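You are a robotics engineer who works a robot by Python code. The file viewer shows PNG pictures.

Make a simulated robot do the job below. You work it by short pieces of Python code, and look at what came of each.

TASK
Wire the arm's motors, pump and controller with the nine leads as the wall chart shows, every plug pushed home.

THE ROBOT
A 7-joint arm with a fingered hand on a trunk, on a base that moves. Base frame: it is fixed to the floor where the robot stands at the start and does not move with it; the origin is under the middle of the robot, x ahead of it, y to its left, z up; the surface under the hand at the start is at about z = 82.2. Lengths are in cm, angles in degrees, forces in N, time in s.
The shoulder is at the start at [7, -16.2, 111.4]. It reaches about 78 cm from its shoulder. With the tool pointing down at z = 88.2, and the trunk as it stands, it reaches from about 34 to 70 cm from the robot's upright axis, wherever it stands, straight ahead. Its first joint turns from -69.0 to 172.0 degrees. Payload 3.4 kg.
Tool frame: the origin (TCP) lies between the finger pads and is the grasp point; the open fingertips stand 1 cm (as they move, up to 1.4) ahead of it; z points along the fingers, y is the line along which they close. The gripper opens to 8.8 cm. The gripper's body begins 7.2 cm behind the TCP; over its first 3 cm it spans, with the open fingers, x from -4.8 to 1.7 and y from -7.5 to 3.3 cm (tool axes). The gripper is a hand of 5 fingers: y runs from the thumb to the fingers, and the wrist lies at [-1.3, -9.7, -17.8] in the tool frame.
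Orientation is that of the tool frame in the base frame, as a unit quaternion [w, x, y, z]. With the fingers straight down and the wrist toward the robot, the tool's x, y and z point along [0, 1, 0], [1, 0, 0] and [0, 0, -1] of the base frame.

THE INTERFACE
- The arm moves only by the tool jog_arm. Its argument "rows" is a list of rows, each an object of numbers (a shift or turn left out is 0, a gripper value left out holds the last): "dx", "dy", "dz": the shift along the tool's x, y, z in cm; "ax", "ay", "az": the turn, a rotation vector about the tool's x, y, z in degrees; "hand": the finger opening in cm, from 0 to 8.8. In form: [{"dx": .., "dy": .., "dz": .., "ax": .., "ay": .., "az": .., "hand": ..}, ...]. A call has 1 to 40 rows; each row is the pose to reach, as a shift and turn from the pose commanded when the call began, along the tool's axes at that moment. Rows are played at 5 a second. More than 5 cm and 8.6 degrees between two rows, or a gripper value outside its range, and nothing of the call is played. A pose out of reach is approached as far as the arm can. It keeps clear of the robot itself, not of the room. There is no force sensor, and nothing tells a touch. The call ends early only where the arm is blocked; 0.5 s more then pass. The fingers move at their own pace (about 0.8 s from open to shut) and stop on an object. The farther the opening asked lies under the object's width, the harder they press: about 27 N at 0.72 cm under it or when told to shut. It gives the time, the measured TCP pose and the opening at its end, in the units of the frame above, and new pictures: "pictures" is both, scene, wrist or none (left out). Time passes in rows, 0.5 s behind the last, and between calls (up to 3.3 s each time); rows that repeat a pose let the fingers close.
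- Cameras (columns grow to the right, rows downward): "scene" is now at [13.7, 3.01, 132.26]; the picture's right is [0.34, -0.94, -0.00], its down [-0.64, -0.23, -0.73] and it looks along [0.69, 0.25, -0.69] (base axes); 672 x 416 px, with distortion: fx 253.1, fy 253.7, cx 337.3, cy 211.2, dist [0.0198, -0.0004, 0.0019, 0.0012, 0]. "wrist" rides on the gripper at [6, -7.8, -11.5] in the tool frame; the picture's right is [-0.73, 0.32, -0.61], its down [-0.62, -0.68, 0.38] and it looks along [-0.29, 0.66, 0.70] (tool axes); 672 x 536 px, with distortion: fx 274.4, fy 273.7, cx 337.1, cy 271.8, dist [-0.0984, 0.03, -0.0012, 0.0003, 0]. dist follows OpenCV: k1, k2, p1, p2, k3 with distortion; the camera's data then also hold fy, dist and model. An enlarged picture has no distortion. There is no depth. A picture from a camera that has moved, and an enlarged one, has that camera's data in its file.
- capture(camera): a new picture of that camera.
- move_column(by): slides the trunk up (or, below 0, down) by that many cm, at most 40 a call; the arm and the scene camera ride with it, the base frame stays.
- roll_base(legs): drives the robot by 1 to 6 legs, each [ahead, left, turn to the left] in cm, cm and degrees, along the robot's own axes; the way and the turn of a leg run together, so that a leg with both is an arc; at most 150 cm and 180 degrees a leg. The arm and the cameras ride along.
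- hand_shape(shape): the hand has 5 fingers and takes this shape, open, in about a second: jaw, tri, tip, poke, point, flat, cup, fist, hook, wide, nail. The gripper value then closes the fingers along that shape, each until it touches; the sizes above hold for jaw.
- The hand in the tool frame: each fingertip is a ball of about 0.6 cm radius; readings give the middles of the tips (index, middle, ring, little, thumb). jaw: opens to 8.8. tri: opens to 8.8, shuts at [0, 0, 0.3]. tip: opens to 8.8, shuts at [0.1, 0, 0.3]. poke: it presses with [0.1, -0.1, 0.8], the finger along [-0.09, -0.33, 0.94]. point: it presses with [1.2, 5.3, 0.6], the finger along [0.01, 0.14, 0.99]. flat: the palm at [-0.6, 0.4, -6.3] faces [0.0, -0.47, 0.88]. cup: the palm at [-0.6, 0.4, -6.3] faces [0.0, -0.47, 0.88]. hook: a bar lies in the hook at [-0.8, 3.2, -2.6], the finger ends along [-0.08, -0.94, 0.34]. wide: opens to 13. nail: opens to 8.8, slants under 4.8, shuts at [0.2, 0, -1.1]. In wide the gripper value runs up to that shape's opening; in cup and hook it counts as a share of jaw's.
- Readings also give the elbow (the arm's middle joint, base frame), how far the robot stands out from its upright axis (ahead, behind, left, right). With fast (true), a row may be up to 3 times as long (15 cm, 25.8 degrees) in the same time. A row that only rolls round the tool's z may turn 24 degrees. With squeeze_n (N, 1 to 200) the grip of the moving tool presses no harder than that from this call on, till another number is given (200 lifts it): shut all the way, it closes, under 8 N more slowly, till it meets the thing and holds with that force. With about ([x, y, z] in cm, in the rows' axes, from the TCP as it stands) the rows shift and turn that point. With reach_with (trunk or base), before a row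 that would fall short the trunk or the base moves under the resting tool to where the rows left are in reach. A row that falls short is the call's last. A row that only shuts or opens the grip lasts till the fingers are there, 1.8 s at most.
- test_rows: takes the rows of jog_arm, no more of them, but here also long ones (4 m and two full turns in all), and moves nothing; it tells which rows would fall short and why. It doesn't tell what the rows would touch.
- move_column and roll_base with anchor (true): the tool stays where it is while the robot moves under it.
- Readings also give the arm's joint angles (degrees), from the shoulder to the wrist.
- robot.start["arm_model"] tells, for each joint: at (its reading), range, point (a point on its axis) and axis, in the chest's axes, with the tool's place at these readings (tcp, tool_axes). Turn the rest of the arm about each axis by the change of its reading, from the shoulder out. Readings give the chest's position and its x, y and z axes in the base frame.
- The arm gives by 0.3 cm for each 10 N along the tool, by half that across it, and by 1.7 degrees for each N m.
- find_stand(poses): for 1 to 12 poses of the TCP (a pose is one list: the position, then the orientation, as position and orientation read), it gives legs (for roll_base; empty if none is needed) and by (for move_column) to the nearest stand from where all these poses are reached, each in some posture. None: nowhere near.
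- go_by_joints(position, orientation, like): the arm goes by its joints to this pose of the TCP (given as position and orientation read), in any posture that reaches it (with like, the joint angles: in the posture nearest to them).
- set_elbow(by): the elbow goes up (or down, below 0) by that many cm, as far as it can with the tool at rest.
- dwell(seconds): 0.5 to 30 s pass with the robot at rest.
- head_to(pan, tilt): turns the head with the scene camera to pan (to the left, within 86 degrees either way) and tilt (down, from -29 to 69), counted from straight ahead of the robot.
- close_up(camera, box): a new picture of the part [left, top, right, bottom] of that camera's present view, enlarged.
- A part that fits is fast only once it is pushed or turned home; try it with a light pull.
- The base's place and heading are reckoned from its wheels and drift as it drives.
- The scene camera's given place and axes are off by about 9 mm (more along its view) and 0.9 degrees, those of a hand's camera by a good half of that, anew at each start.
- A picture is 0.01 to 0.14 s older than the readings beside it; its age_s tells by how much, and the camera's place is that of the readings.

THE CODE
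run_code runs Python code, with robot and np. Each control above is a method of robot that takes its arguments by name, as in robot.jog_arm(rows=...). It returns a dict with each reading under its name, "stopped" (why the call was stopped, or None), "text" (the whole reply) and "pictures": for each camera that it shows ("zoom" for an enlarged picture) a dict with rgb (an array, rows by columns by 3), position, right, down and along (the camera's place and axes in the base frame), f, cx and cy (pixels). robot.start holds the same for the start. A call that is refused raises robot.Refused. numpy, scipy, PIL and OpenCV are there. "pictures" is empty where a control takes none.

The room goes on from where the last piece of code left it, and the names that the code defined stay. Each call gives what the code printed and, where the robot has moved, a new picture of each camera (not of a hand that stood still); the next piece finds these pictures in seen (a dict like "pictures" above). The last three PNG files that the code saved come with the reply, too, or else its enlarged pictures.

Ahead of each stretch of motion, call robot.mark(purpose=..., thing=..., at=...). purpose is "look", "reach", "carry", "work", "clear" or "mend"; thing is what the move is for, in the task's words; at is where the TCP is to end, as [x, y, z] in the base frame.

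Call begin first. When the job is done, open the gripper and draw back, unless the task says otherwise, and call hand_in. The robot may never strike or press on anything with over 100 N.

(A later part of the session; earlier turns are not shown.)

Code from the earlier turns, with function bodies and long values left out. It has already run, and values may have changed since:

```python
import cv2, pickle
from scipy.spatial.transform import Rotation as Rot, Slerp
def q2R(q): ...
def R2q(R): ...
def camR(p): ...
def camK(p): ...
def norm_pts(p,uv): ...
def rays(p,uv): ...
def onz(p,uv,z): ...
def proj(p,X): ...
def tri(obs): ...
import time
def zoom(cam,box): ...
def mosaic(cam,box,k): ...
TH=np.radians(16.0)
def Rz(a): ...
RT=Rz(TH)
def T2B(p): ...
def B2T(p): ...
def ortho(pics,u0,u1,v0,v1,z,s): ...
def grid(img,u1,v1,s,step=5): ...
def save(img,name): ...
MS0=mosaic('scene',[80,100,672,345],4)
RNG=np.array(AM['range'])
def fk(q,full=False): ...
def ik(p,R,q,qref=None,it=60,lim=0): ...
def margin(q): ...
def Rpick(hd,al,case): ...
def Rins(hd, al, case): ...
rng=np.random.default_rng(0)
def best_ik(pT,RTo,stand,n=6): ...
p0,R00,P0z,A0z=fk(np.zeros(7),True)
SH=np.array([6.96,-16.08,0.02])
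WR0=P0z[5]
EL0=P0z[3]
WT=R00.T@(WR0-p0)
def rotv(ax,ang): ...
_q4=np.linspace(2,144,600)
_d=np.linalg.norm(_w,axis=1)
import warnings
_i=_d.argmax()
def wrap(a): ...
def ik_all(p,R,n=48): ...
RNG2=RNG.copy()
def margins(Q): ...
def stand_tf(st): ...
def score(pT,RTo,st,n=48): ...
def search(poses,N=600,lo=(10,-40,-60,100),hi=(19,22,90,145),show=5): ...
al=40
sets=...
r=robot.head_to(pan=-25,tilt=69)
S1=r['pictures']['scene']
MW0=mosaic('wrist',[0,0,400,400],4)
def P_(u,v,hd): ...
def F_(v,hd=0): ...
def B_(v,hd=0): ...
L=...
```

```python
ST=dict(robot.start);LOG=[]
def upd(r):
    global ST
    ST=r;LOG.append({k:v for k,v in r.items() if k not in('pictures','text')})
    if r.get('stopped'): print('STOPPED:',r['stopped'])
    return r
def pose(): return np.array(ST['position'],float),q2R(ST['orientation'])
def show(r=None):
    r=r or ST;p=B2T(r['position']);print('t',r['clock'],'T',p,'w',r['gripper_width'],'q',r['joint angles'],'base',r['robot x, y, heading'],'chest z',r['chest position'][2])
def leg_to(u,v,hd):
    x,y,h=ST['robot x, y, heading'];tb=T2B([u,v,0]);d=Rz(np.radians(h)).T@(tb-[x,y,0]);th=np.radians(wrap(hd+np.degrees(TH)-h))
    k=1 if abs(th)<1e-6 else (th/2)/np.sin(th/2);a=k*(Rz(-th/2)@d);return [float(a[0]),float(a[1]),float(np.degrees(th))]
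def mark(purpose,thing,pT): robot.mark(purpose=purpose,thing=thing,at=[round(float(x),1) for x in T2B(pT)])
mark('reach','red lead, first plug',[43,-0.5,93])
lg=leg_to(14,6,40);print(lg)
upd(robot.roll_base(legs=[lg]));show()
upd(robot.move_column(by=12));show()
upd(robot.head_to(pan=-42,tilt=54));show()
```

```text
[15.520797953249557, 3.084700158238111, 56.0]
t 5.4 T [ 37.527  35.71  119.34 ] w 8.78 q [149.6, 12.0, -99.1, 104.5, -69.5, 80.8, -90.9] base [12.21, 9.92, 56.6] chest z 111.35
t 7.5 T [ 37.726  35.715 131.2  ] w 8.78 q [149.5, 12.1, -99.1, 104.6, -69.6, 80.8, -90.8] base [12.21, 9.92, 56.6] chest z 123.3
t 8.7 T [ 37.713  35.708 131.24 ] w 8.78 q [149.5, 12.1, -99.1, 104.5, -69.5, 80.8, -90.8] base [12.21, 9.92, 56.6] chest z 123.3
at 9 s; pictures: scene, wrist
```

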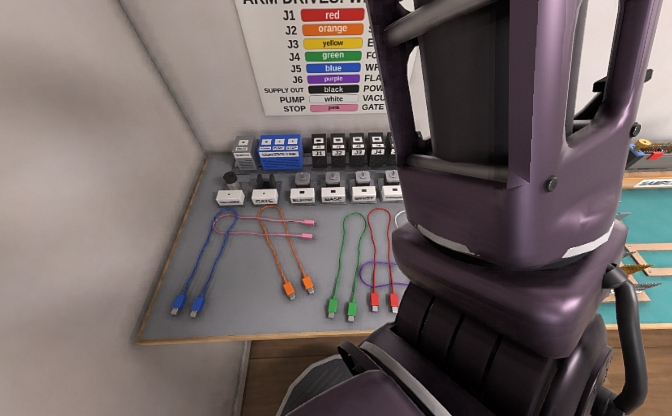

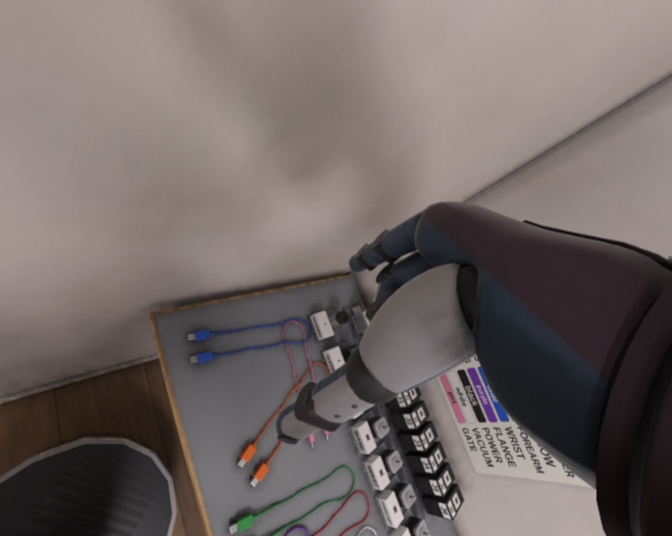

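```python
VIEWS=[]
def addview(name,cam,pics,stand):
    p,R=pose();v=dict(name=name,cam=cam,pics=pics,stand=stand,tcp=p,R=R,tips=np.array(ST['fingertips']));VIEWS.append(v);return v
addview('S0','scene',MS0,0);addview('W0','wrist',MW0,0)
STAND=1
addview('W1','wrist',mosaic('wrist',[150,290,480,536],4),1)
addview('S1','scene',mosaic('scene',[150,110,420,335],5),1)
def cur_stand():
    x,y,h=ST['robot x, y, heading'];c=B2T(ST['chest position']);return (c[0],c[1],h-np.degrees(TH),c[2])
print(cur_stand())
st=cur_stand()
R=Rpick(180,40,'A');pT=np.array([43,-0.5,95.])
Rs,o=stand_tf(st);Q,E=ik_all(Rs.T@(pT-o),Rs.T@R,36);m=margins(Q)
for q,e,mm in zip(Q,E,m):
    if mm>10: print(np.round(q),np.round(Rs@e+o),round(mm))
def path_check(q0,q1,st):
    Rs,o=stand_tf(st)
    for s in np.linspace(0,1,11):
        p,R_,P,A=fk(q0+(q1-q0)*s,True);print(round(s,1),np.round(Rs@p+o),'wr',np.round(Rs@P[5]+o),'el',np.round(Rs@P[3]+o))
qb=Q[m.argmax()];path_check(np.array(ST['joint angles']),qb,st)
```

```text
(np.float64(14.197935970428887), np.float64(6.123741844624216), np.float64(40.6), np.float64(123.3))
[ -50.  132.  -36.  127. -139.  -45. -138.] [ 58.  -9. 134.] 15
[ -42.  125.  -36.  127. -151.  -40. -127.] [ 57. -13. 134.] 13
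[ 29. 104. -80. 127. 148. -41. -67.] [ 49. -26. 128.] 16
[  63.  104. -107.  127.  137.  -47.  -56.] [ 46. -28. 125.] 17
[  89.  108. -127.  127.  128.  -54.  -48.] [ 44. -29. 122.] 17
[-50. 132. -36. 127.  41.  45.  42.] [ 58.  -9. 134.] 15
[-42. 125. -36. 127.  29.  40.  53.] [ 57. -13. 134.] 17
[-33. 118. -39. 127.  14.  36.  68.] [ 55. -17. 133.] 17
[-20. 112. -45. 127.  -2.  35.  84.] [ 53. -20. 132.] 17
[ -1. 107. -57. 127. -18.  37. 100.] [ 51. -23. 130.] 17
[ 29. 104. -80. 127. -32.  41. 113.] [ 49. -26. 128.] 17
[  63.  104. -107.  127.  -43.   47.  124.] [ 46. -28. 125.] 17
[  89.  108. -127.  127.  -52.   54.  132.] [ 44. -29. 122.] 17
0.0 [ 38.  36. 131.] wr [ 31.  29. 149.] el [ 45.   6. 150.]
0.1 [ 34.  34. 128.] wr [ 38.  28. 147.] el [ 50.   4. 146.]
0.2 [ 32.  34. 130.] wr [ 45.  27. 143.] el [ 55.   2. 142.]
0.3 [ 35.  36. 134.] wr [ 51.  25. 139.] el [ 58.  -1. 137.]
0.4 [ 44.  37. 135.] wr [ 56.  22. 133.] el [ 60.  -4. 132.]
0.5 [ 55.  37. 130.] wr [ 60.  18. 127.] el [ 60.  -9. 128.]
0.6 [ 63.  33. 119.] wr [ 61.  13. 121.] el [ 59. -13. 125.]
0.7 [ 66.  25. 106.] wr [ 62.   7. 116.] el [ 57. -18. 122.]
0.8 [61. 15. 96.] wr [ 61.   2. 112.] el [ 53. -22. 122.]
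0.9 [52.  6. 92.] wr [ 58.  -4. 109.] el [ 50. -25. 123.]
1.0 [43. -1. 95.] wr [ 55. -10. 108.] el [ 46. -28. 125.]
at 9 s; pictures: 066_zoom.png, 067_zoom.png, 068_zoom.png
```

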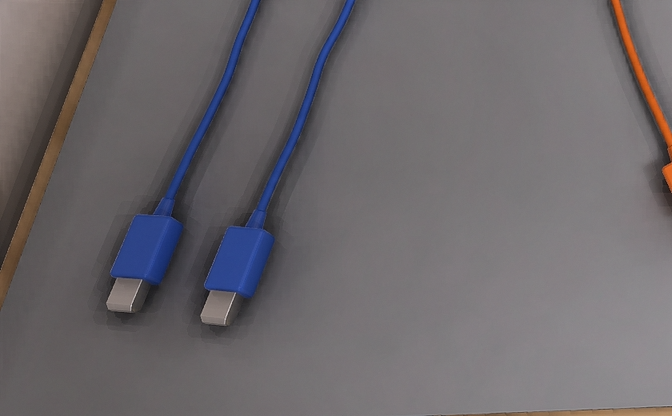

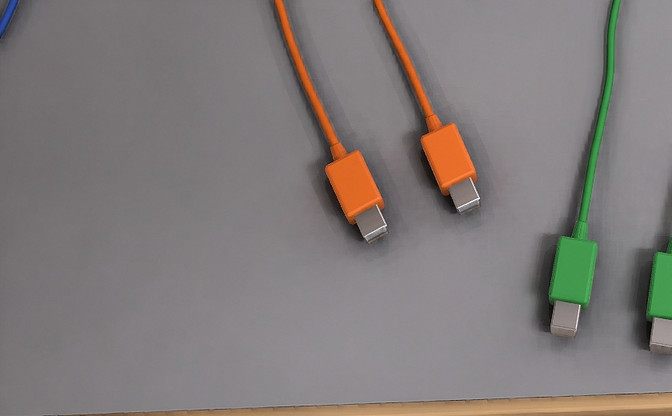

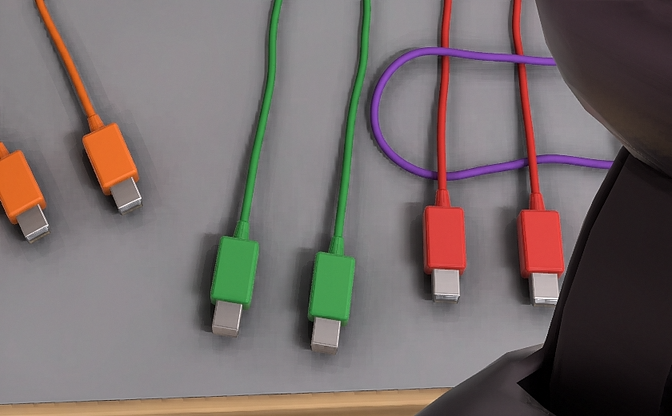

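```python
def interp(a,b,s):
    return a[0]+(b[0]-a[0])*s, a[1]@Rot.from_rotvec(Rot.from_matrix(a[1].T@b[1]).as_rotvec()*s).as_matrix()
def seglen(a,b,v,w): return max(np.linalg.norm(b[0]-a[0])/v,np.degrees(Rot.from_matrix(a[1].T@b[1]).magnitude())/w,1e-6)
def smooth(wps,v=3.5,w=7.0,blend=0.45,nmin=2,ease=(1.5,2.5)):
    pts=[wps[0]]
    def line(a,b):
        for s in np.linspace(0,1,15)[1:]: pts.append(interp(a,b,s))
    cur=wps[0]
    for i in range(1,len(wps)-1):
        l0=seglen(wps[i-1],wps[i],v,w);l1=seglen(wps[i],wps[i+1],v,w);r=blend*min(l0,l1)
        a=interp(wps[i],wps[i-1],r/l0);b=interp(wps[i],wps[i+1],r/l1);line(cur,a)
        for s in np.linspace(0,1,15)[1:]: pts.append(interp(interp(a,wps[i],s),interp(wps[i],b,s),s))
        cur=b
    line(cur,wps[-1])
    S=np.r_[0,np.cumsum([seglen(a,b,v,w) for a,b in zip(pts[:-1],pts[1:])])]
    N=max(nmin,int(np.ceil(S[-1]+sum(ease)/2)))
    t=np.linspace(0,N,400);vel=np.minimum(1,np.minimum(t/ease[0]+1e-3,(N-t)/ease[1]+1e-3));c=np.r_[0,np.cumsum((vel[1:]+vel[:-1])/2)];c*=S[-1]/c[-1]
    out=[]
    for k in range(1,N+1):
        s=np.interp(k,t,c);j=min(np.searchsorted(S,s,side='right')-1,len(S)-2);out.append(interp(pts[j],pts[j+1],min(1,(s-S[j])/(S[j+1]-S[j]))))
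    return out
def torows(path,ref,hand=None):
    rows=[]
    for i,(p,R) in enumerate(path):
        d=ref[1].T@(p-ref[0]);a=np.degrees(Rot.from_matrix(ref[1].T@R).as_rotvec())
        r=dict(zip(['dx','dy','dz','ax','ay','az'],[round(float(x),3) for x in np.r_[d,a]]))
        if hand is not None:
            h=hand[i] if hasattr(hand,'__len__') else hand
            if h is not None: r['hand']=float(h)
        rows.append(r)
    return rows
def TB(pT,RTo): return (T2B(pT),RT@RTo)
tgt=TB([43,-0.5,96.],Rpick(180,40,'A'))
path=smooth([pose(),tgt]);print(len(path))
print(robot.test_rows(rows=torows(path,pose()))['text'])
```

```text
17
would fall short: row 6, 7, 8, 9, 10, 11, 12, 13, 14, 15, 16, 17 (row 6: joint 4 at its end (1 is at the shoulder); short by 2.2 cm and 3.0 degrees; another posture of the arm reaches the last pose; with reach_with the robot looks for a place from which the rows are in reach)
fingertips at the last pose, as now bent (base frame): [[39.9, 16.0, 96.0], [44.5, 11.9, 98.6], [46.0, 12.0, 98.3], [47.1, 12.2, 98.2], [42.7, 6.5, 96.1]]
at 9 s; pictures: scene, wrist
```

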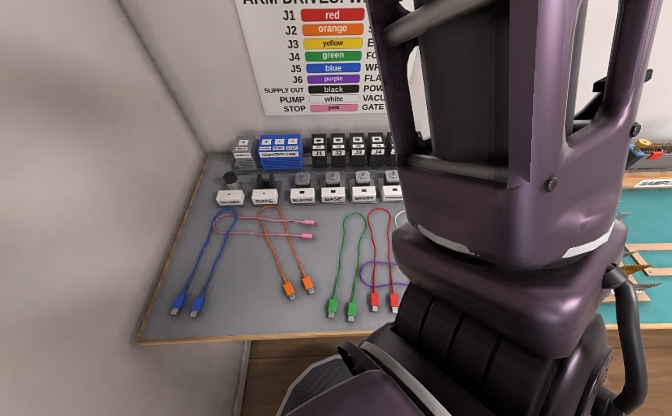

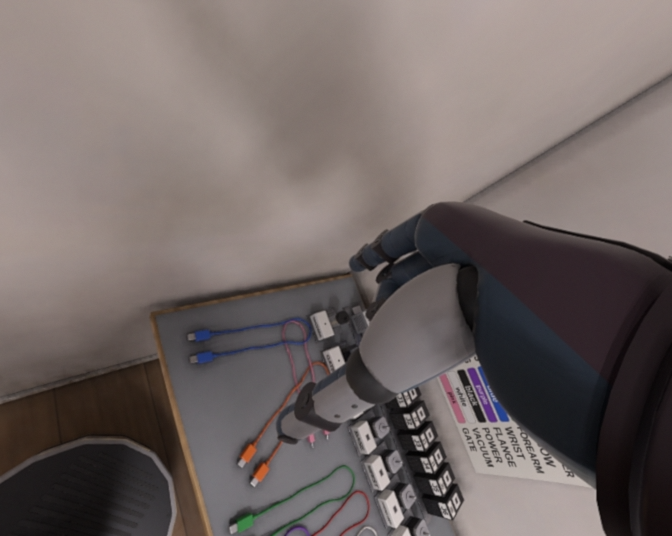

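```python
HP=np.array([[0,0,1],[0,5.5,0],[0,-5.7,0],[9,-8,-11.5],[6,-11,-11.5],[-4.8,3,-6],[0,6,-6]])
def jpath_eval(q0,q1,st):
    Rs,o=stand_tf(st);X=[];T=[]
    for s in np.linspace(0,1,31):
        p,R_=fk(q0+(q1-q0)*s);X.append((HP@R_.T+p)@Rs.T+o);T.append(Rs@p+o)
    X=np.array(X).reshape(-1,3);T=np.array(T);a,b=T[0],T[-1];n=(b-a)/np.linalg.norm(b-a)
    dev=np.linalg.norm(np.cross(T-a,n),axis=1).max();return 'vmax %.0f zmin %.0f umax %.0f dev %.0f'%(X[:,1].max(),X[:,2].min(),X[:,0].max(),dev)
pT=np.array([43,-0.5,96.]);Q,E=ik_all(Rs.T@(pT-o),Rs.T@R,72);m=margins(Q);q0=np.array(ST['joint angles'])
for q,mm in zip(Q,m):
    if mm>8: print(np.round(q),round(mm),jpath_eval(q0,q,st))
```

```text
[ 110.   26.  136.  128. -117.  -72. -161.] 9 vmax 42 zmin 94 umax 58 dev 67
[ 113.   29.  138.  128. -119.  -68. -158.] 9 vmax 42 zmin 94 umax 57 dev 67
[ 116.   32.  139.  128. -122.  -63. -156.] 8 vmax 42 zmin 94 umax 56 dev 68
[110.  26. 136. 128.  63.  72.  19.] 9 vmax 40 zmin 95 umax 51 dev 49
[113.  29. 138. 128.  61.  68.  22.] 9 vmax 40 zmin 95 umax 51 dev 50
[116.  32. 139. 128.  58.  63.  24.] 8 vmax 40 zmin 95 umax 51 dev 51
[151.  61. 139. 128.  13.  37.  70.] 8 vmax 40 zmin 95 umax 51 dev 58
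[157.  64. 136. 128.   5.  36.  77.] 11 vmax 40 zmin 94 umax 51 dev 58
[ -54.  139.  -38.  128. -132.  -52. -146.] 8 vmax 44 zmin 94 umax 69 dev 24
[ -50.  135.  -38.  128. -136.  -49. -141.] 12 vmax 44 zmin 94 umax 69 dev 24
[ -47.  132.  -38.  128. -141.  -45. -136.] 15 vmax 45 zmin 94 umax 69 dev 24
[ -43.  129.  -38.  128. -147.  -43. -131.] 16 vmax 45 zmin 94 umax 69 dev 24
[ -39.  126.  -39.  128. -153.  -40. -125.] 11 vmax 45 zmin 94 umax 68 dev 25
[ 15. 106. -68. 128. 154. -40. -72.] 10 vmax 40 zmin 91 umax 68 dev 27
[ 30. 105. -79. 128. 148. -42. -65.] 16 vmax 40 zmin 91 umax 68 dev 27
[ 46. 105. -92. 128. 142. -45. -60.] 16 vmax 40 zmin 92 umax 69 dev 27
[  61.  106. -104.  128.  137.  -48.  -55.] 16 vmax 40 zmin 92 umax 70 dev 27
[  75.  107. -115.  128.  133.  -51.  -50.] 16 vmax 40 zmin 93 umax 71 dev 28
[  87.  109. -123.  128.  129.  -55.  -46.] 16 vmax 40 zmin 93 umax 73 dev 30
[  97.  111. -129.  128.  125.  -58.  -43.] 16 vmax 40 zmin 93 umax 74 dev 31
[ 105.  114. -134.  128.  122.  -62.  -40.] 13 vmax 40 zmin 93 umax 75 dev 32
[ 111.  117. -137.  128.  120.  -66.  -37.] 10 vmax 40 zmin 94 umax 76 dev 34
[-54. 139. -38. 128.  48.  52.  34.] 8 vmax 40 zmin 95 umax 62 dev 8
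[-50. 135. -38. 128.  44.  49.  39.] 12 vmax 40 zmin 95 umax 62 dev 8
[-47. 132. -38. 128.  39.  45.  44.] 15 vmax 40 zmin 95 umax 62 dev 9
[-43. 129. -38. 128.  33.  43.  49.] 16 vmax 40 zmin 95 umax 62 dev 9
[-39. 126. -39. 128.  27.  40.  55.] 16 vmax 40 zmin 95 umax 62 dev 10
[-34. 122. -40. 128.  20.  38.  62.] 16 vmax 40 zmin 95 umax 62 dev 10
[-29. 119. -41. 128.  13.  37.  70.] 16 vmax 40 zmin 94 umax 62 dev 11
[-23. 116. -44. 128.   5.  36.  77.] 16 vmax 40 zmin 94 umax 62 dev 12
[-16. 113. -47. 128.  -3.  36.  86.] 16 vmax 40 zmin 94 umax 62 dev 12
[ -7. 111. -52. 128. -11.  37.  94.] 16 vmax 40 zmin 94 umax 63 dev 13
[  3. 108. -59. 128. -19.  38. 101.] 16 vmax 40 zmin 94 umax 63 dev 13
[ 15. 106. -68. 128. -26.  40. 108.] 16 vmax 40 zmin 94 umax 63 dev 14
[ 30. 105. -79. 128. -32.  42. 115.] 16 vmax 40 zmin 94 umax 64 dev 14
[ 46. 105. -92. 128. -38.  45. 120.] 16 vmax 40 zmin 94 umax 65 dev 15
[  61.  106. -104.  128.  -43.   48.  125.] 16 vmax 40 zmin 95 umax 66 dev 16
[  75.  107. -115.  128.  -47.   51.  130.] 16 vmax 40 zmin 95 umax 67 dev 17
[  87.  109. -123.  128.  -51.   55.  134.] 16 vmax 40 zmin 95 umax 68 dev 18
[  97.  111. -129.  128.  -55.   58.  137.] 16 vmax 40 zmin 95 umax 69 dev 19
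[ 105.  114. -134.  128.  -58.   62.  140.] 13 vmax 40 zmin 95 umax 70 dev 20
[ 111.  117. -137.  128.  -60.   66.  143.] 10 vmax 40 zmin 95 umax 70 dev 21
at 9 s; pictures: none, as the robot has not moved
```

```python
mark('reach','red lead, first plug',[43,-0.5,96])
upd(robot.go_by_joints(position=[float(x) for x in tgt[0]],orientation=R2q(tgt[1]),like=[3,108,-59,128,-19,38,101]));show()
CMD=tgt
print(pose()[0]-CMD[0],np.degrees(Rot.from_matrix(CMD[1].T@pose()[1]).as_rotvec()))
```

```text
t 13.9 T [43.006 -0.327 96.01 ] w 8.78 q [0.6, 108.2, -57.1, 128.2, -18.2, 36.7, 101.1] base [12.21, 9.92, 56.6] chest z 123.48
[-0.042  0.168  0.01 ] [-0.004  0.171  0.083]
at 14 s; pictures: scene, wrist
```

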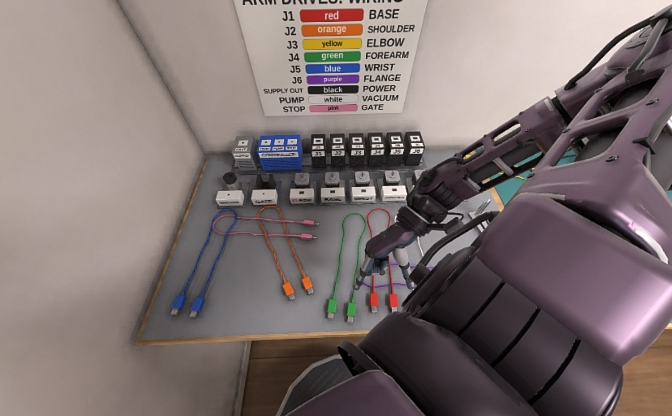

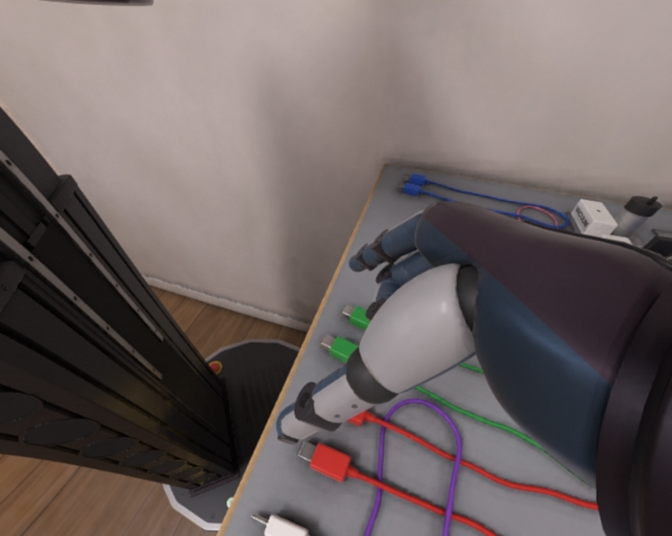

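```python
addview('S1b','scene',mosaic('scene',[200,110,440,215],6),1)
addview('W2','wrist',mosaic('wrist',[230,150,672,536],4),1)
a=zoom('scene',[340,170,500,320]);b=zoom('wrist',[270,300,400,490]);c=zoom('wrist',[0,100,330,536])
```

```text
at 14 s; pictures: 091_zoom.png, 092_zoom.png, 093_zoom.png
```

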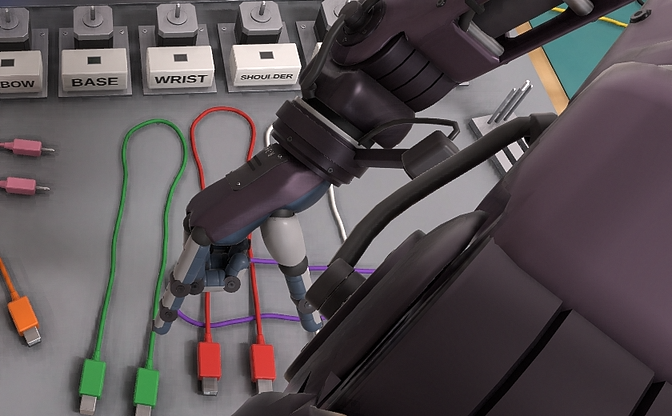

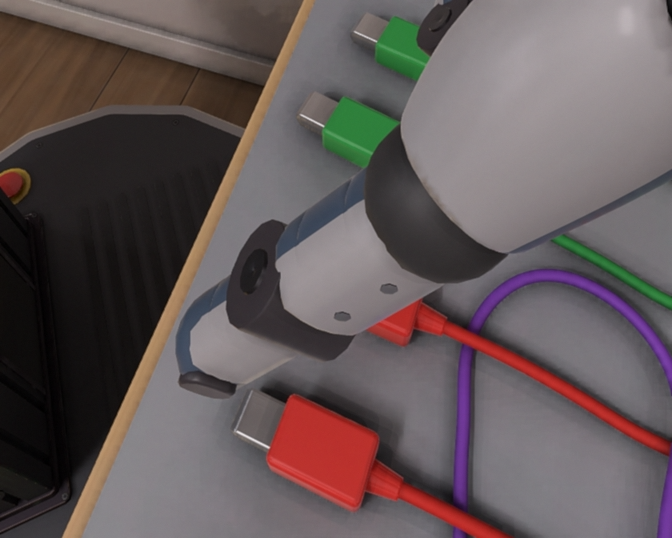

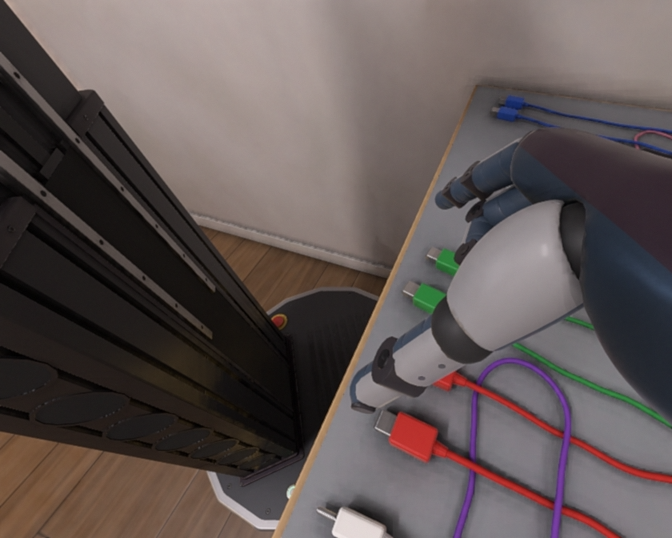

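```python
a=zoom('wrist',[290,430,370,494]);b=zoom('wrist',[315,300,395,364]);c=zoom('scene',[360,280,416,320])
for p in (a,b,c): print(p['f'],p['cx'],p['cy'])
```

```text
2010.5 392.0 -1202.4
2246.2 186.6 -231.9
2655.4 -192.6 -715.8
at 14 s; pictures: 094_zoom.png, 095_zoom.png, 096_zoom.png
```

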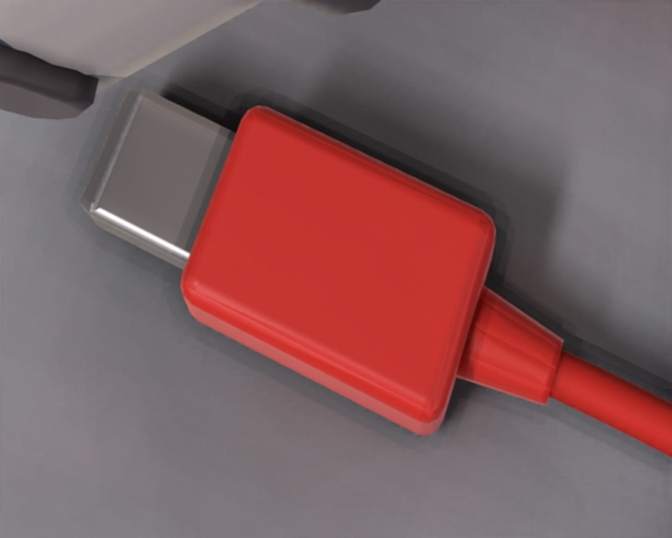

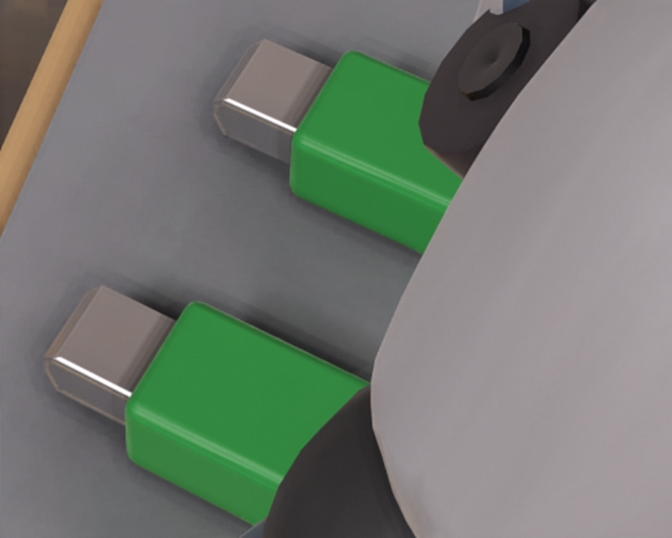

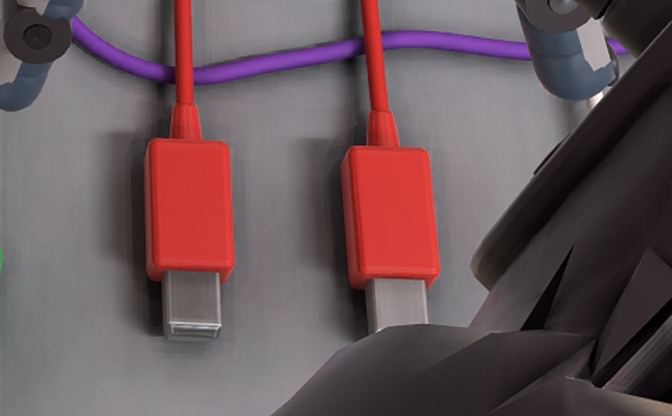

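```python
VD={v['name']:v for v in VIEWS}
ims=[]
for n in ['S0','W0','S1b','W1']:
    im=ortho(VD[n]['pics'],68,80,-35,45,86.2,16);ims.append(grid(im,80,45,16))
save(np.vstack(ims),'front.png')
ims=[]
for n in ['S0','W0','S1b','W1']:
    im=ortho(VD[n]['pics'],81,93,-25,45,92.8,16);ims.append(grid(im,93,45,16))
save(np.vstack(ims),'back.png')
```

```text
at 14 s; pictures: front.png, back.png
```

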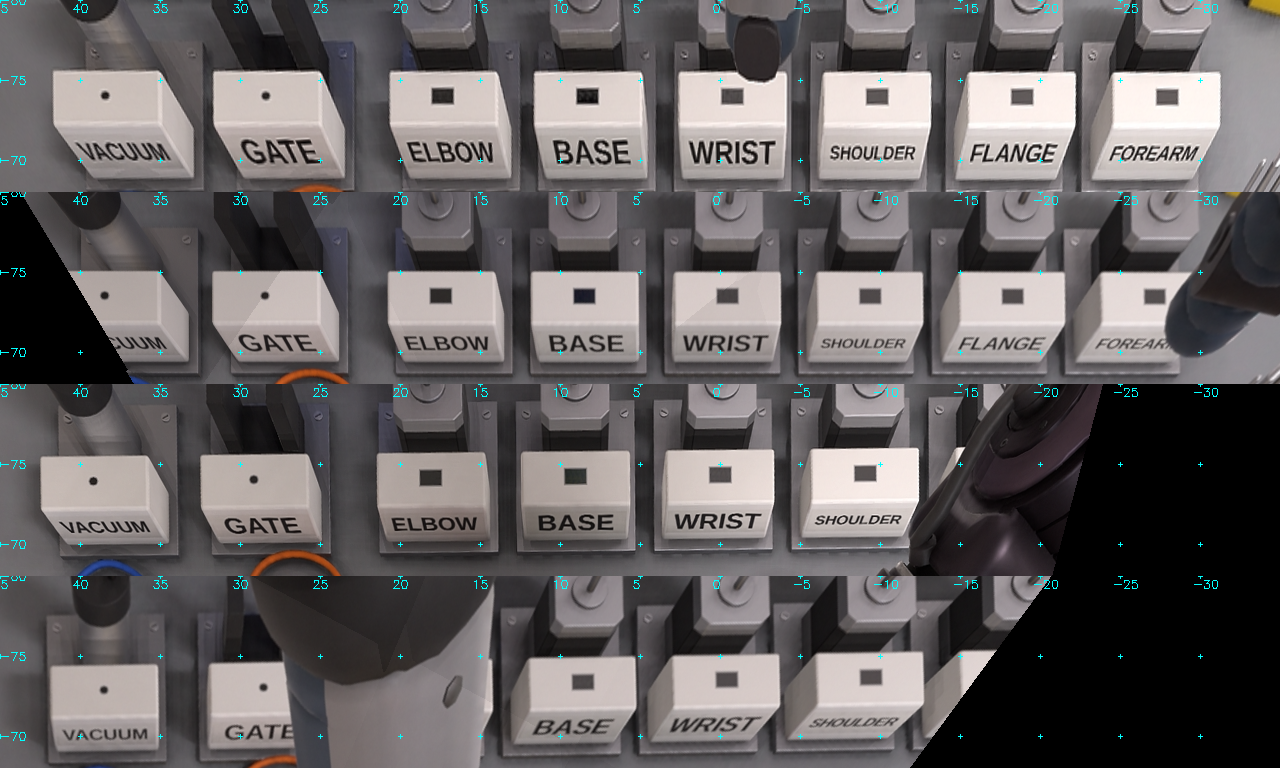

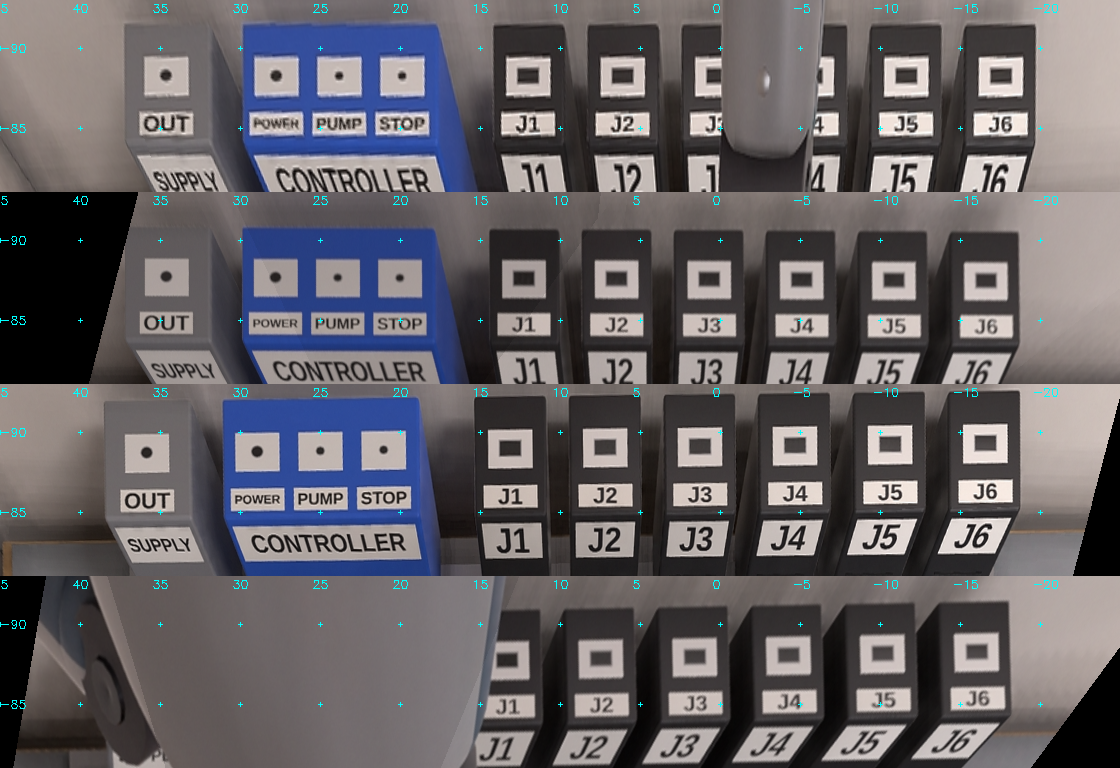

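```python
src=r'''
import itertools
from scipy.spatial import ConvexHull
PAR={};PRI={}
def setp(n,val,sig=None,mean=None):
    PAR[n]=np.atleast_1d(np.array(val,float)).copy()
    PRI[n]=(PAR[n].copy() if mean is None else np.atleast_1d(np.array(mean,float)),np.broadcast_to(np.array(1e3 if sig is None else sig,float),PAR[n].shape).copy())
def rv(d): return cv2.Rodrigues(np.radians(np.array(d,float)))[0]
def stand_M(P,s):
    a=P['st%d'%s];R=Rz(-TH-np.radians(a[2]));return R,np.array([a[0],a[1],0])
def viewdeps(v): return ['he_'+v['cam'],'st%d'%v['stand'],'vn_'+v['name']]
def view_tool(P,v):
    # true tool pose in the model frame
    Rs,ts=stand_M(P,v['stand']);n=P['vn_'+v['name']]
    return Rs@v['tcp']+ts+n[:3],rv(n[3:])@Rs@v['R']
def viewcam(P,v):
    Rs,ts=stand_M(P,v['stand']);h=P['he_'+v['cam']];n=P['vn_'+v['name']]
    o=v['o']+v['Rc']@h[:3];R=v['Rc']@rv(h[3:]);Rn=rv(n[3:])
    c=v['tcp'] if v['cam']=='wrist' else v['o']
    return Rs@c+ts+n[:3]+Rn@Rs@(o-c),Rn@Rs@R
def regview(v):
    v['o']=np.array(v['pics'][0]['position'],float);v['Rc']=camR(v['pics'][0]);VD[v['name']]=v
    setp('vn_'+v['name'],np.zeros(6),[.05]*3+[.12]*3 if v['cam']=='wrist' else [.08]*3+[.15]*3)
    return v
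def sample(v,n):
    # colours at normalised image points, sharpest picture first
    sh=n.shape[:-1];n=n.reshape(-1,2);out=np.full((len(n),3),np.nan,np.float32);best=np.zeros(len(n));ff=np.zeros(len(n))
    for p in v['pics']:
        m=n
        if 'dist' in p:
            k1,k2,p1,p2,k3=p['dist'];r2=(n**2).sum(1);x,y=n.T;c=1+k1*r2+k2*r2**2
            m=np.c_[x*c+2*p1*x*y+p2*(r2+2*x*x),y*c+p1*(r2+2*y*y)+2*p2*x*y]
        x=m[:,0]*p['f']+p['cx'];y=m[:,1]*p.get('fy',p['f'])+p['cy'];H,W=p['rgb'].shape[:2]
        e=np.minimum(np.minimum(x,W-1.001-x),np.minimum(y,H-1.001-y));sc=np.where(e>1,round(np.log(p['f'])/0.3)*1000+e,0);sel=sc>best
        if sel.any():
            xs,ys=x[sel],y[sel];x0=xs.astype(int);y0=ys.astype(int);a=(xs-x0)[:,None];b=(ys-y0)[:,None];I=p['rgb']
            out[sel]=(I[y0,x0]*(1-a)+I[y0,x0+1]*a)*(1-b)+(I[y0+1,x0]*(1-a)+I[y0+1,x0+1]*a)*b;best[sel]=sc[sel];ff[sel]=p['f']
    return out.reshape(sh+(3,)),ff.reshape(sh)
SG=np.array(list(itertools.product([-1,1],repeat=3)),float)
def box(c,d,r=0): return np.array(c)+SG*(np.array(d)/2-r)
def rect(c,du,dv): return np.array(c)+np.array([[1,1,0],[1,-1,0],[-1,-1,0],[-1,1,0]])*[du/2,dv/2,0]
def disc(c,r,n=12): a=np.arange(n)*2*np.pi/n;return np.array(c)+r*np.c_[np.cos(a),np.sin(a),0*a]
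class Part:
    def __init__(s,name,deps,fn,feat,hide=(),step=0.25,inhand=False): s.name=name;s.deps=deps;s.fn=fn;s.feat=feat;s.hide=hide;s.step=step
def unit(a): return a/np.linalg.norm(a,axis=-1,keepdims=True)
def outline(P,v,part,step=None):
    o,R=viewcam(P,v);X,r=part.fn(P,v);Xc=(X-o)@R
    if (Xc[:,2]<1).any(): return None
    n=Xc[:,:2]/Xc[:,2:]
    try: h=ConvexHull(n,qhull_options='QJ').vertices
    except Exception: return None
    I=[];J=[];Pt=[];N=[];T=[];cen=Xc.mean(0)
    for i,j in zip(h,np.roll(h,-1)):
        e=Xc[j]-Xc[i];nn=np.cross(e,Xc[i]);
        if np.linalg.norm(nn)<1e-9: continue
        Lp=np.linalg.norm(nn)/np.linalg.norm(Xc[i]);nn=unit(nn)
        t2=unit(n[j]-n[i]);n2=np.array([t2[1],-t2[0]])
        if nn[:2]@n2<0: nn=-nn
        if Lp<0.04: continue
        k=max(1,int(Lp/(step or part.step)))
        for s in (np.arange(k)+0.5)/k:
            x=Xc[i]+e*s+nn*r;I.append(i);J.append(j);Pt.append(x);N.append(n2);T.append(t2*min(Lp/k*0.4,0.08)/x[2])
    if not I: return None
    Pt=np.array(Pt);return dict(I=np.array(I),J=np.array(J),n=Pt[:,:2]/Pt[:,2:],z=Pt[:,2],N=np.array(N),T=np.array(T))
def inside(P,v,part,n,pad=0.0):
    o,R=viewcam(P,v);X,r=part.fn(P,v);Xc=(X-o)@R;m=Xc[:,:2]/Xc[:,2:];eq=ConvexHull(m,qhull_options='QJ').equations
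    return (n@eq[:,:2].T+eq[:,2]).max(1)<(r+pad)/Xc[:,2].mean()*np.sqrt(1+(m.mean(0)**2).sum())
def f_bright(c): return c.mean(-1)
def f_dark(c): return -c.mean(-1)
def measure(P,v,part,D,minc=14):
    ol=outline(P,v,part)
    if ol is None: return None
    n=ol['n'];keep=np.ones(len(n),bool)
    for h in list(part.hide)+v.get('hide',[]):
        if h is not part: keep&=~inside(P,v,h,n,0.08)
    for poly in v.get('mask',[]): keep&=np.array([cv2.pointPolygonTest(poly,(float(a),float(b)),False)<0 for a,b in n])
    c0,ff=sample(v,n);keep&=ff>0
    if keep.sum()<2: return None
    f=np.median(ff[keep]);K=int(max(4,D/np.median(ol['z'])*f))+6;s=np.arange(-K,K+1)/f
    g=n[:,None,None,:]+ol['N'][:,None,None,:]*s[None,:,None,None]+ol['T'][:,None,None,:]*np.linspace(-1,1,5)[None,None,:,None]
    c=sample(v,g)[0].mean(2)
    from scipy.ndimage import gaussian_filter1d as gf
    if part.feat is None: d=np.linalg.norm(gf(c,1.3,axis=1,order=1),axis=2)/1.732
    else: d=-gf(part.feat(c),1.3,axis=1,order=1)
    keep&=np.isfinite(d).all(1);d=np.nan_to_num(d);w=np.exp(-0.5*(np.arange(-K,K+1)/(K-5))**2);w[:5]=0;w[-5:]=0
    pk=np.zeros_like(d);pk[:,1:-1]=np.where((d[:,1:-1]>=d[:,:-2])&(d[:,1:-1]>=d[:,2:]),d[:,1:-1],0)
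    k=np.clip((pk*w).argmax(1),1,2*K-1);ix=np.arange(len(k));a,b,e=d[ix,k-1],d[ix,k],d[ix,k+1]
    keep&=pk[ix,k]*4.5>minc
    if getattr(part,'ok',None): keep&=part.ok(c[ix,np.maximum(k-5,0)],c[ix,np.minimum(k+5,2*K)])
    off=(k-K+np.clip(0.5*(a-e)/np.minimum(a-2*b+e,-1e-6),-1,1))/f
    if keep.sum()<2: return None
    m=(n+ol['N']*off[:,None])[keep]
    return dict(v=v,part=part,I=ol['I'][keep],J=ol['J'][keep],m=m,ray=unit(np.c_[m,np.ones(len(m))]),N=np.c_[ol['N'][keep],-(ol['N'][keep]*m).sum(1)],f=f,tot=len(n))
def resid(P,M):
    o,R=viewcam(P,M['v']);X,r=M['part'].fn(P,M['v']);Xc=(X-o)@R;A=Xc[M['I']];B=Xc[M['J']]
    nn=unit(np.cross(B-A,M['ray']));nn*=np.sign((nn*M['N']).sum(1))[:,None]
    return (-(A*nn).sum(1)-r)/np.linalg.norm((A+B)/2,axis=1)*M['f']
def solve(Ms,free,c=1.0,it=5,extra=(),sig=1.5,cov=False):
    ix={};k=0
    for n in free: ix[n]=np.arange(k,k+len(PAR[n]));k+=len(PAR[n])
    fs=[(lambda P,M=M:resid(P,M),viewdeps(M['v'])+M['part'].deps,True) for M in Ms]+[(f,d,False) for f,d in extra]
    for _ in range(it):
        H=np.zeros((k,k));g=np.zeros(k)
        for n in free: w=1/PRI[n][1]**2;H[ix[n],ix[n]]+=w;g[ix[n]]+=w*(PAR[n]-PRI[n][0])
        for f,deps,rob in fs:
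            r=f(PAR);J=[];I=[]
            for n in dict.fromkeys(deps):
                if n in ix:
                    for a in range(len(PAR[n])):
                        PAR[n][a]+=1e-4;J.append((f(PAR)-r)/1e-4);PAR[n][a]-=1e-4;I.append(ix[n][a])
            if not I: continue
            J=np.array(J).T;w=1/(1+(r/c)**2)/sig**2 if rob else np.ones(len(r))
            H[np.ix_(I,I)]+=J.T@(J*w[:,None]);g[I]+=J.T@(w*r)
        d=-np.linalg.solve(H,g)
        for n in free: PAR[n]+=d[ix[n]]
    if cov:
        C=np.linalg.inv(H);return {n:np.sqrt(np.diag(C)[ix[n]]) for n in free},C,ix
def measure_all(pairs,D):
    return [m for m in (measure(PAR,v,p,D) for v,p in pairs) if m is not None]
def report(Ms):
    for n in dict.fromkeys(M['v']['name'] for M in Ms):
        r=np.concatenate([resid(PAR,M) for M in Ms if M['v']['name']==n]);print(n,'n',len(r),'med %.2f'%np.median(abs(r)),'in %.2f'%(abs(r)<1.5).mean(),'vn',PAR['vn_'+n])
def look(v,X,half,size=(672,536),parts=(),Ms=(),up=(0,0,1),pts=()):
    # a straight picture aimed at the model point X, half = half width in cm
    o,R=viewcam(PAR,v);z=unit(np.array(X,float)-o);x=unit(np.cross(z,up));y=np.cross(z,x);Rv=R.T@np.array([x,y,z]).T
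    f=size[0]/2/half*np.linalg.norm(X-o);gx,gy=np.meshgrid((np.arange(size[0])-size[0]/2)/f,(np.arange(size[1])-size[1]/2)/f)
    d=np.dstack([gx,gy,np.ones_like(gx)])@Rv.T;im=np.nan_to_num(sample(v,d[...,:2]/d[...,2:])[0]).astype(np.uint8).copy()
    def px(n): q=np.c_[n,np.ones(len(n))]@Rv;return q[:,:2]/q[:,2:]*f+np.array(size)/2
    for p in parts:
        ol=outline(PAR,v,p,0.07)
        if ol is not None:
            for q in px(ol['n']): cv2.circle(im,(int(q[0]*8),int(q[1]*8)),8,(0,255,0),-1,cv2.LINE_AA,3)
    for M in Ms:
        if M['v'] is v:
            for q,r in zip(px(M['m']),resid(PAR,M)): cv2.circle(im,(int(q[0]*8),int(q[1]*8)),12,(0,200,255) if abs(r)<1.5 else (255,0,255),-1,cv2.LINE_AA,3)
    for p in pts:
        c=(np.array(p)-o)@R;q=px((c[:2]/c[2])[None])[0];cv2.drawMarker(im,(int(round(q[0])),int(round(q[1]))),(255,255,0),0,11,1)
    def back(uv):
        d=np.array([(uv[0]-size[0]/2)/f,(uv[1]-size[1]/2)/f,1]);return o,unit(R@Rv@d)
    look.back=back
    return im
def orthoM(v,u0,u1,v0,v1,z,s):
    o,R=viewcam(PAR,v);V,U=np.meshgrid(np.arange(v1,v0,-1/s),np.arange(u1,u0,-1/s));X=(np.dstack([U,V,np.full(U.shape,z)])-o)@R
    im=np.nan_to_num(sample(v,X[...,:2]/np.maximum(X[...,2:],1e-3))[0]).astype(np.uint8);return im
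'''
open('fit.py','w').write(src);exec(src)
setp('he_wrist',np.zeros(6),[.4]*3+[.4]*3);setp('he_scene',np.zeros(6),[.7,.7,1.0]+[.7]*3)
setp('st0',[0,0,0],[3,3,2]);setp('st1',[0,0,0],[3,3,2])
for v in VIEWS: regview(v)
FR=dict(VACUUM=38.3,GATE=28.3,ELBOW=17.3,BASE=8.3,WRIST=-0.7,SHOULDER=-9.7,FLANGE=-18.7,FOREARM=-27.7)
BK=dict(OUT=34.6,POWER=27.7,PUMP=23.8,STOP=19.9,J1=12.1,J2=6.2,J3=0.3,J4=-5.6,J5=-11.5,J6=-17.4)
setp('rows',[86.2,88.2,92.8],2)   # front top z, back row u, back top z
for k,v in FR.items(): setp('s_'+k,[0,v,0],[.01,1e-3 if k=='BASE' else .3,.01])
for k,v in BK.items(): setp('s_'+k,[0,v,0],[.01,1,.01])
def sock(k,P=PAR): return P['s_'+k]+(np.array([74,0,P['rows'][0]]) if k in FR else np.array([P['rows'][1],0,P['rows'][2]]))
# rough points picked in the rectified pictures
obs={'S0':dict(VACUUM=(105,95),GATE=(266,96),ELBOW=(442,96),BASE=(587,96),WRIST=(732,96),SHOULDER=(877,96),FLANGE=(1022,96),FOREARM=(1167,97),OUT=(166,75),POWER=(276,76),PUMP=(339,76),STOP=(402,76),J1=(528,76),J2=(622,76),J5=(906,76),J6=(1001,76)),
'W0':dict(VACUUM=(105,295),GATE=(265,295),ELBOW=(441,296),BASE=(584,296),WRIST=(727,296),SHOULDER=(870,296),FLANGE=(1012,296),FOREARM=(1154,296),OUT=(166,277),POWER=(275,277),PUMP=(337,277),STOP=(400,278),J1=(523,278),J2=(616,278),J3=(709,279),J4=(801,279),J5=(894,280),J6=(986,280)),
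'S1b':dict(VACUUM=(93,481),GATE=(254,479),ELBOW=(430,477),BASE=(575,476),WRIST=(720,475),SHOULDER=(865,473),OUT=(147,452),POWER=(257,451),PUMP=(320,451),STOP=(384,450),J1=(510,448),J2=(605,447),J3=(700,446),J4=(795,445),J5=(890,444),J6=(985,443)),
'W1':dict(VACUUM=(104,690),GATE=(263,687),BASE=(583,681),WRIST=(727,679),SHOULDER=(871,677),J2=(600,658),J3=(695,656),J4=(789,655),J5=(882,653),J6=(976,651))}
EX=[]
for i,(n,d) in enumerate(obs.items()):
    for k,(x,y) in d.items():
        X=T2B([(80 if k in FR else 93)-(y-192*i)/16,45-x/16,86.2 if k in FR else 92.8]);c=(X-VD[n]['o'])@VD[n]['Rc'];m=c[:2]/c[2]
        def f(P,n=n,k=k,m=m):
            o,R=viewcam(P,VD[n]);c=(sock(k,P)-o)@R;return (c[:2]/c[2]-m)*c[2]/0.05
        EX.append((f,viewdeps(VD[n])+['rows','s_'+k]))
sd,_,_=solve([],list(PAR),extra=EX,cov=True)
for n in PAR: print(n,PAR[n],sd[n])
```

```text
he_wrist [0.176 0.171 0.202 0.301 0.377 0.079] [0.301 0.217 0.3   0.236 0.192 0.23 ]
he_scene [ 0.925 -0.436  0.477 -0.31  -0.398 -0.18 ] [0.264 0.321 0.31  0.246 0.26  0.259]
st0 [-0.009  0.566  0.161] [0.341 0.285 0.341]
st1 [-0.307  0.661  0.751] [0.347 0.312 0.333]
vn_S0 [ 0.025  0.008 -0.008  0.026  0.001  0.018] [0.079 0.079 0.075 0.119 0.115 0.129]
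vn_W0 [-0.01  -0.003  0.011 -0.059  0.029 -0.042] [0.05  0.05  0.049 0.103 0.11  0.109]
vn_W1 [ 0.007  0.007 -0.012  0.045 -0.035  0.004] [0.05  0.05  0.049 0.112 0.111 0.11 ]
vn_S1 [0. 0. 0. 0. 0. 0.] [0.08 0.08 0.08 0.15 0.15 0.15]
vn_S1b [-0.018 -0.017  0.014 -0.018  0.016  0.004] [0.079 0.079 0.075 0.12  0.117 0.13 ]
vn_W2 [0. 0. 0. 0. 0. 0.] [0.05 0.05 0.05 0.12 0.12 0.12]
rows [86.202 89.782 91.813] [0.413 0.111 0.422]
s_VACUUM [-0.    38.275 -0.001] [0.01 0.13 0.01]
s_GATE [ 0.001 28.278 -0.   ] [0.01 0.09 0.01]
s_ELBOW [-0.    17.296 -0.001] [0.01  0.053 0.01 ]
s_BASE [0.  8.3 0. ] [0.01  0.001 0.01 ]
s_WRIST [-0.001 -0.698 -0.   ] [0.01 0.05 0.01]
s_SHOULDER [-0.    -9.691  0.001] [0.01  0.085 0.01 ]
s_FLANGE [  0.001 -18.655   0.001] [0.01  0.127 0.01 ]
s_FOREARM [  0.    -27.635  -0.   ] [0.01 0.17 0.01]
s_OUT [ 0.001 35.3    0.001] [0.01  0.127 0.01 ]
s_POWER [ 0.    28.309  0.   ] [0.01  0.097 0.01 ]
s_PUMP [-0.    24.317 -0.   ] [0.01  0.081 0.01 ]
s_STOP [-0.001 20.278 -0.001] [0.01  0.066 0.01 ]
s_J1 [ 0.    12.314  0.   ] [0.01  0.043 0.01 ]
s_J2 [0.001 6.329 0.001] [0.01 0.04 0.01]
s_J3 [0.    0.298 0.   ] [0.01  0.058 0.01 ]
s_J4 [-0.001 -5.691  0.   ] [0.01 0.08 0.01]
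s_J5 [ -0.    -11.667  -0.001] [0.01  0.105 0.01 ]
s_J6 [  0.    -17.652  -0.001] [0.01  0.132 0.01 ]
at 14 s; pictures: none, as the robot has not moved
```

```python
src=r'''
def rectV(c,dv,dz): return np.array(c)+np.array([[0,1,1],[0,1,-1],[0,-1,-1],[0,-1,1]])*[0,dv/2,dz/2]
SP={}
ROUND=['VACUUM','GATE','OUT','POWER','PUMP','STOP']
def grey(c): return (c.max(-1)-c.min(-1))<45
for k in list(FR)+list(BK):
    dp=['rows','s_'+k];L=[]
    if k in ROUND:
        n='hole_big' if k in('OUT','POWER') else 'hole'
        L.append(Part(k+'.hole',dp+[n],lambda P,v,k=k,n=n:(disc(sock(k,P),P[n][0]),0),f_dark))
    else: L.append(Part(k+'.hole',dp+['slot'],lambda P,v,k=k:(rect(sock(k,P),*P['slot']),0),f_dark,step=0.15))
    L[-1].ok=lambda i,o:(o.mean(-1)>110)&grey(o)&grey(i)
    if k in FR:
        L.append(Part(k+'.box',dp+['fbox'],lambda P,v,k=k:(box(sock(k,P)+[P['fbox'][4],0,P['fbox'][5]-P['fbox'][2]/2],P['fbox'][:3],P['fbox'][3]),P['fbox'][3]),f_bright,step=0.4))
    else:
        n='plateR' if k in ROUND else 'plateJ'
        L.append(Part(k+'.plate',dp+[n],lambda P,v,k=k,n=n:(rect(sock(k,P)+[0,0,P[n][2]],*P[n][:2]),0),f_bright));L[-1].ok=lambda i,o:(i.mean(-1)>110)&grey(i)
        L.append(Part(k+'.label',dp+['label'],lambda P,v,k=k:(rect(sock(k,P)+[P['label'][2],0,P['label'][3]],*P['label'][:2]),0),f_bright))
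        if k[0]=='J':
            L[-1].ok=lambda i,o:(i.mean(-1)>110)&grey(i)
            L.append(Part(k+'.front',dp+['flabel'],lambda P,v,k=k:(rectV(sock(k,P)+[P['flabel'][2],0,P['flabel'][3]],*P['flabel'][:2]),0),f_bright))
    L[-1].ok=lambda i,o:(i.mean(-1)>90)&grey(i)
    SP[k]=L
COL=dict(red=(200,50,45),orange=(225,110,35),yellow=(230,200,45),green=(45,140,60),blue=(40,70,170),purple=(125,65,170),pink=(215,125,155))
def colfeat(c):
    if c=='white': return f_bright,lambda i,o:(i.mean(-1)>140)
    if c=='black': return f_dark,lambda i,o:(i.mean(-1)<75)
    d=np.array(COL[c],float);d=unit(d-d.mean())
    def ok(i,o):
        ci=i-i.mean(-1,keepdims=True);return ((ci@d)>0.8*np.linalg.norm(ci,axis=-1))&((ci@d)>18)&((o@d)<0.6*(ci@d))
    return (lambda x:x@d),ok
class Plug:
    # local x: towards the tip, origin: middle of the front face of the body; frame 'M' (room) or 'T' (tool)
    def __init__(s,name,col,p,R0,frame='M',sig=None):
        s.name=name;s.col=col;s.R0=np.array(R0);s.frame=frame;s.pn='p_'+name;s.dn='d_'+col;s.round=col in('white','pink','black')
        setp(s.pn,np.r_[p,0,0,0],sig if sig is not None else [2,2,.5,2,2,20])
        f,ok=colfeat(col);dp=[s.pn,s.dn]
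        s.body=Part(name+'.body',dp+['fil'],lambda P,v:(s.W(P,v,box([-P[s.dn][0]/2,0,0],P[s.dn][:3],P['fil'][0])),P['fil'][0]),f,step=0.12);s.body.ok=ok
        s.tip=Part(name+'.tip',dp+['fil'],s.tipfn,None,step=0.08)
        s.neck=Part(name+'.neck',dp,lambda P,v:(s.W(P,v,np.vstack([rectV([-P[s.dn][0],0,0],.9,.9),rectV([-P[s.dn][0]-1,0,0],.6,.6)])),0),f)
        s.body.hide=[s.tip,s.neck];s.tip.hide=[s.body];s.parts=[s.body,s.tip]
    def tipfn(s,P,v):
        L,W,H,l,w,h=P[s.dn];c=P['fil'][1]
        if s.round: r=w/2;return s.W(P,v,box([(l-r)/2,0,0],[l-r,.05,.05])),r-.025
        return s.W(P,v,np.vstack([rectV([0,0,0],w,h),rectV([l-c,0,0],w,h),rectV([l,0,0],w-2*c,h-2*c)])),0
    def local(s,P=PAR): a=P[s.pn];return a[:3],rv(a[3:])@s.R0
    def pose(s,P=PAR,v=None):
        p,R=s.local(P)
        if s.frame=='T': t,Rt=view_tool(P,v);return t+Rt@p,Rt@R
        return p,R
    def W(s,P,v,X): p,R=s.pose(P,v);return X@R.T+p
    def heading(s): R=s.local()[1];return np.degrees(np.arctan2(R[1,0],R[0,0]))
'''
open('parts.py','w').write(src);exec(src)
setp('slot',[1.05,1.45],.3);setp('hole',[.27],.1);setp('hole_big',[.35],.1);setp('fbox',[3.0,6.8,3.2,.2,0,-.02],[.3,.3,.5,.1,.1,.03])
setp('plateR',[2.4,2.8,0],[.3,.3,.03]);setp('plateJ',[2.4,2.8,0],[.3,.3,.03]);setp('label',[1.5,3.4,-3.0,0],[.3,.3,.3,.03]);setp('flabel',[3.8,2.5,-4.2,-1.7],.5)
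setp('fil',[.15,.07],[.05,.02])
for c in ('red','orange','yellow','green','blue','purple'): setp('d_'+c,[3.0,2.0,1.3,1.2,1.3,.85],.3)
for c in ('white','pink','black'): setp('d_'+c,[3.0,1.4,1.3,1.5,.35,.35],.3)
for k,v in dict(OUT=35.3,POWER=28.3,PUMP=24.3,STOP=20.3,J1=12.3,J2=6.3,J3=.3,J4=-5.7,J5=-11.7,J6=-17.7).items(): setp('s_'+k,[0,v,0],.01)
for k,v in FR.items(): setp('s_'+k,[0,v,0],.01)
solve([],list(PAR),extra=EX)
v=VD['S1b'];allp=sum(SP.values(),[])
save(np.vstack([look(v,[82,15,89],14,(1300,600),parts=allp)]),'a.png')
im=orthoM(VD['S1'],36,72,-12,50,83.4,20);save(grid(im,72,50,20),'b.png')
```

```text
at 14 s; pictures: a.png, b.png
```

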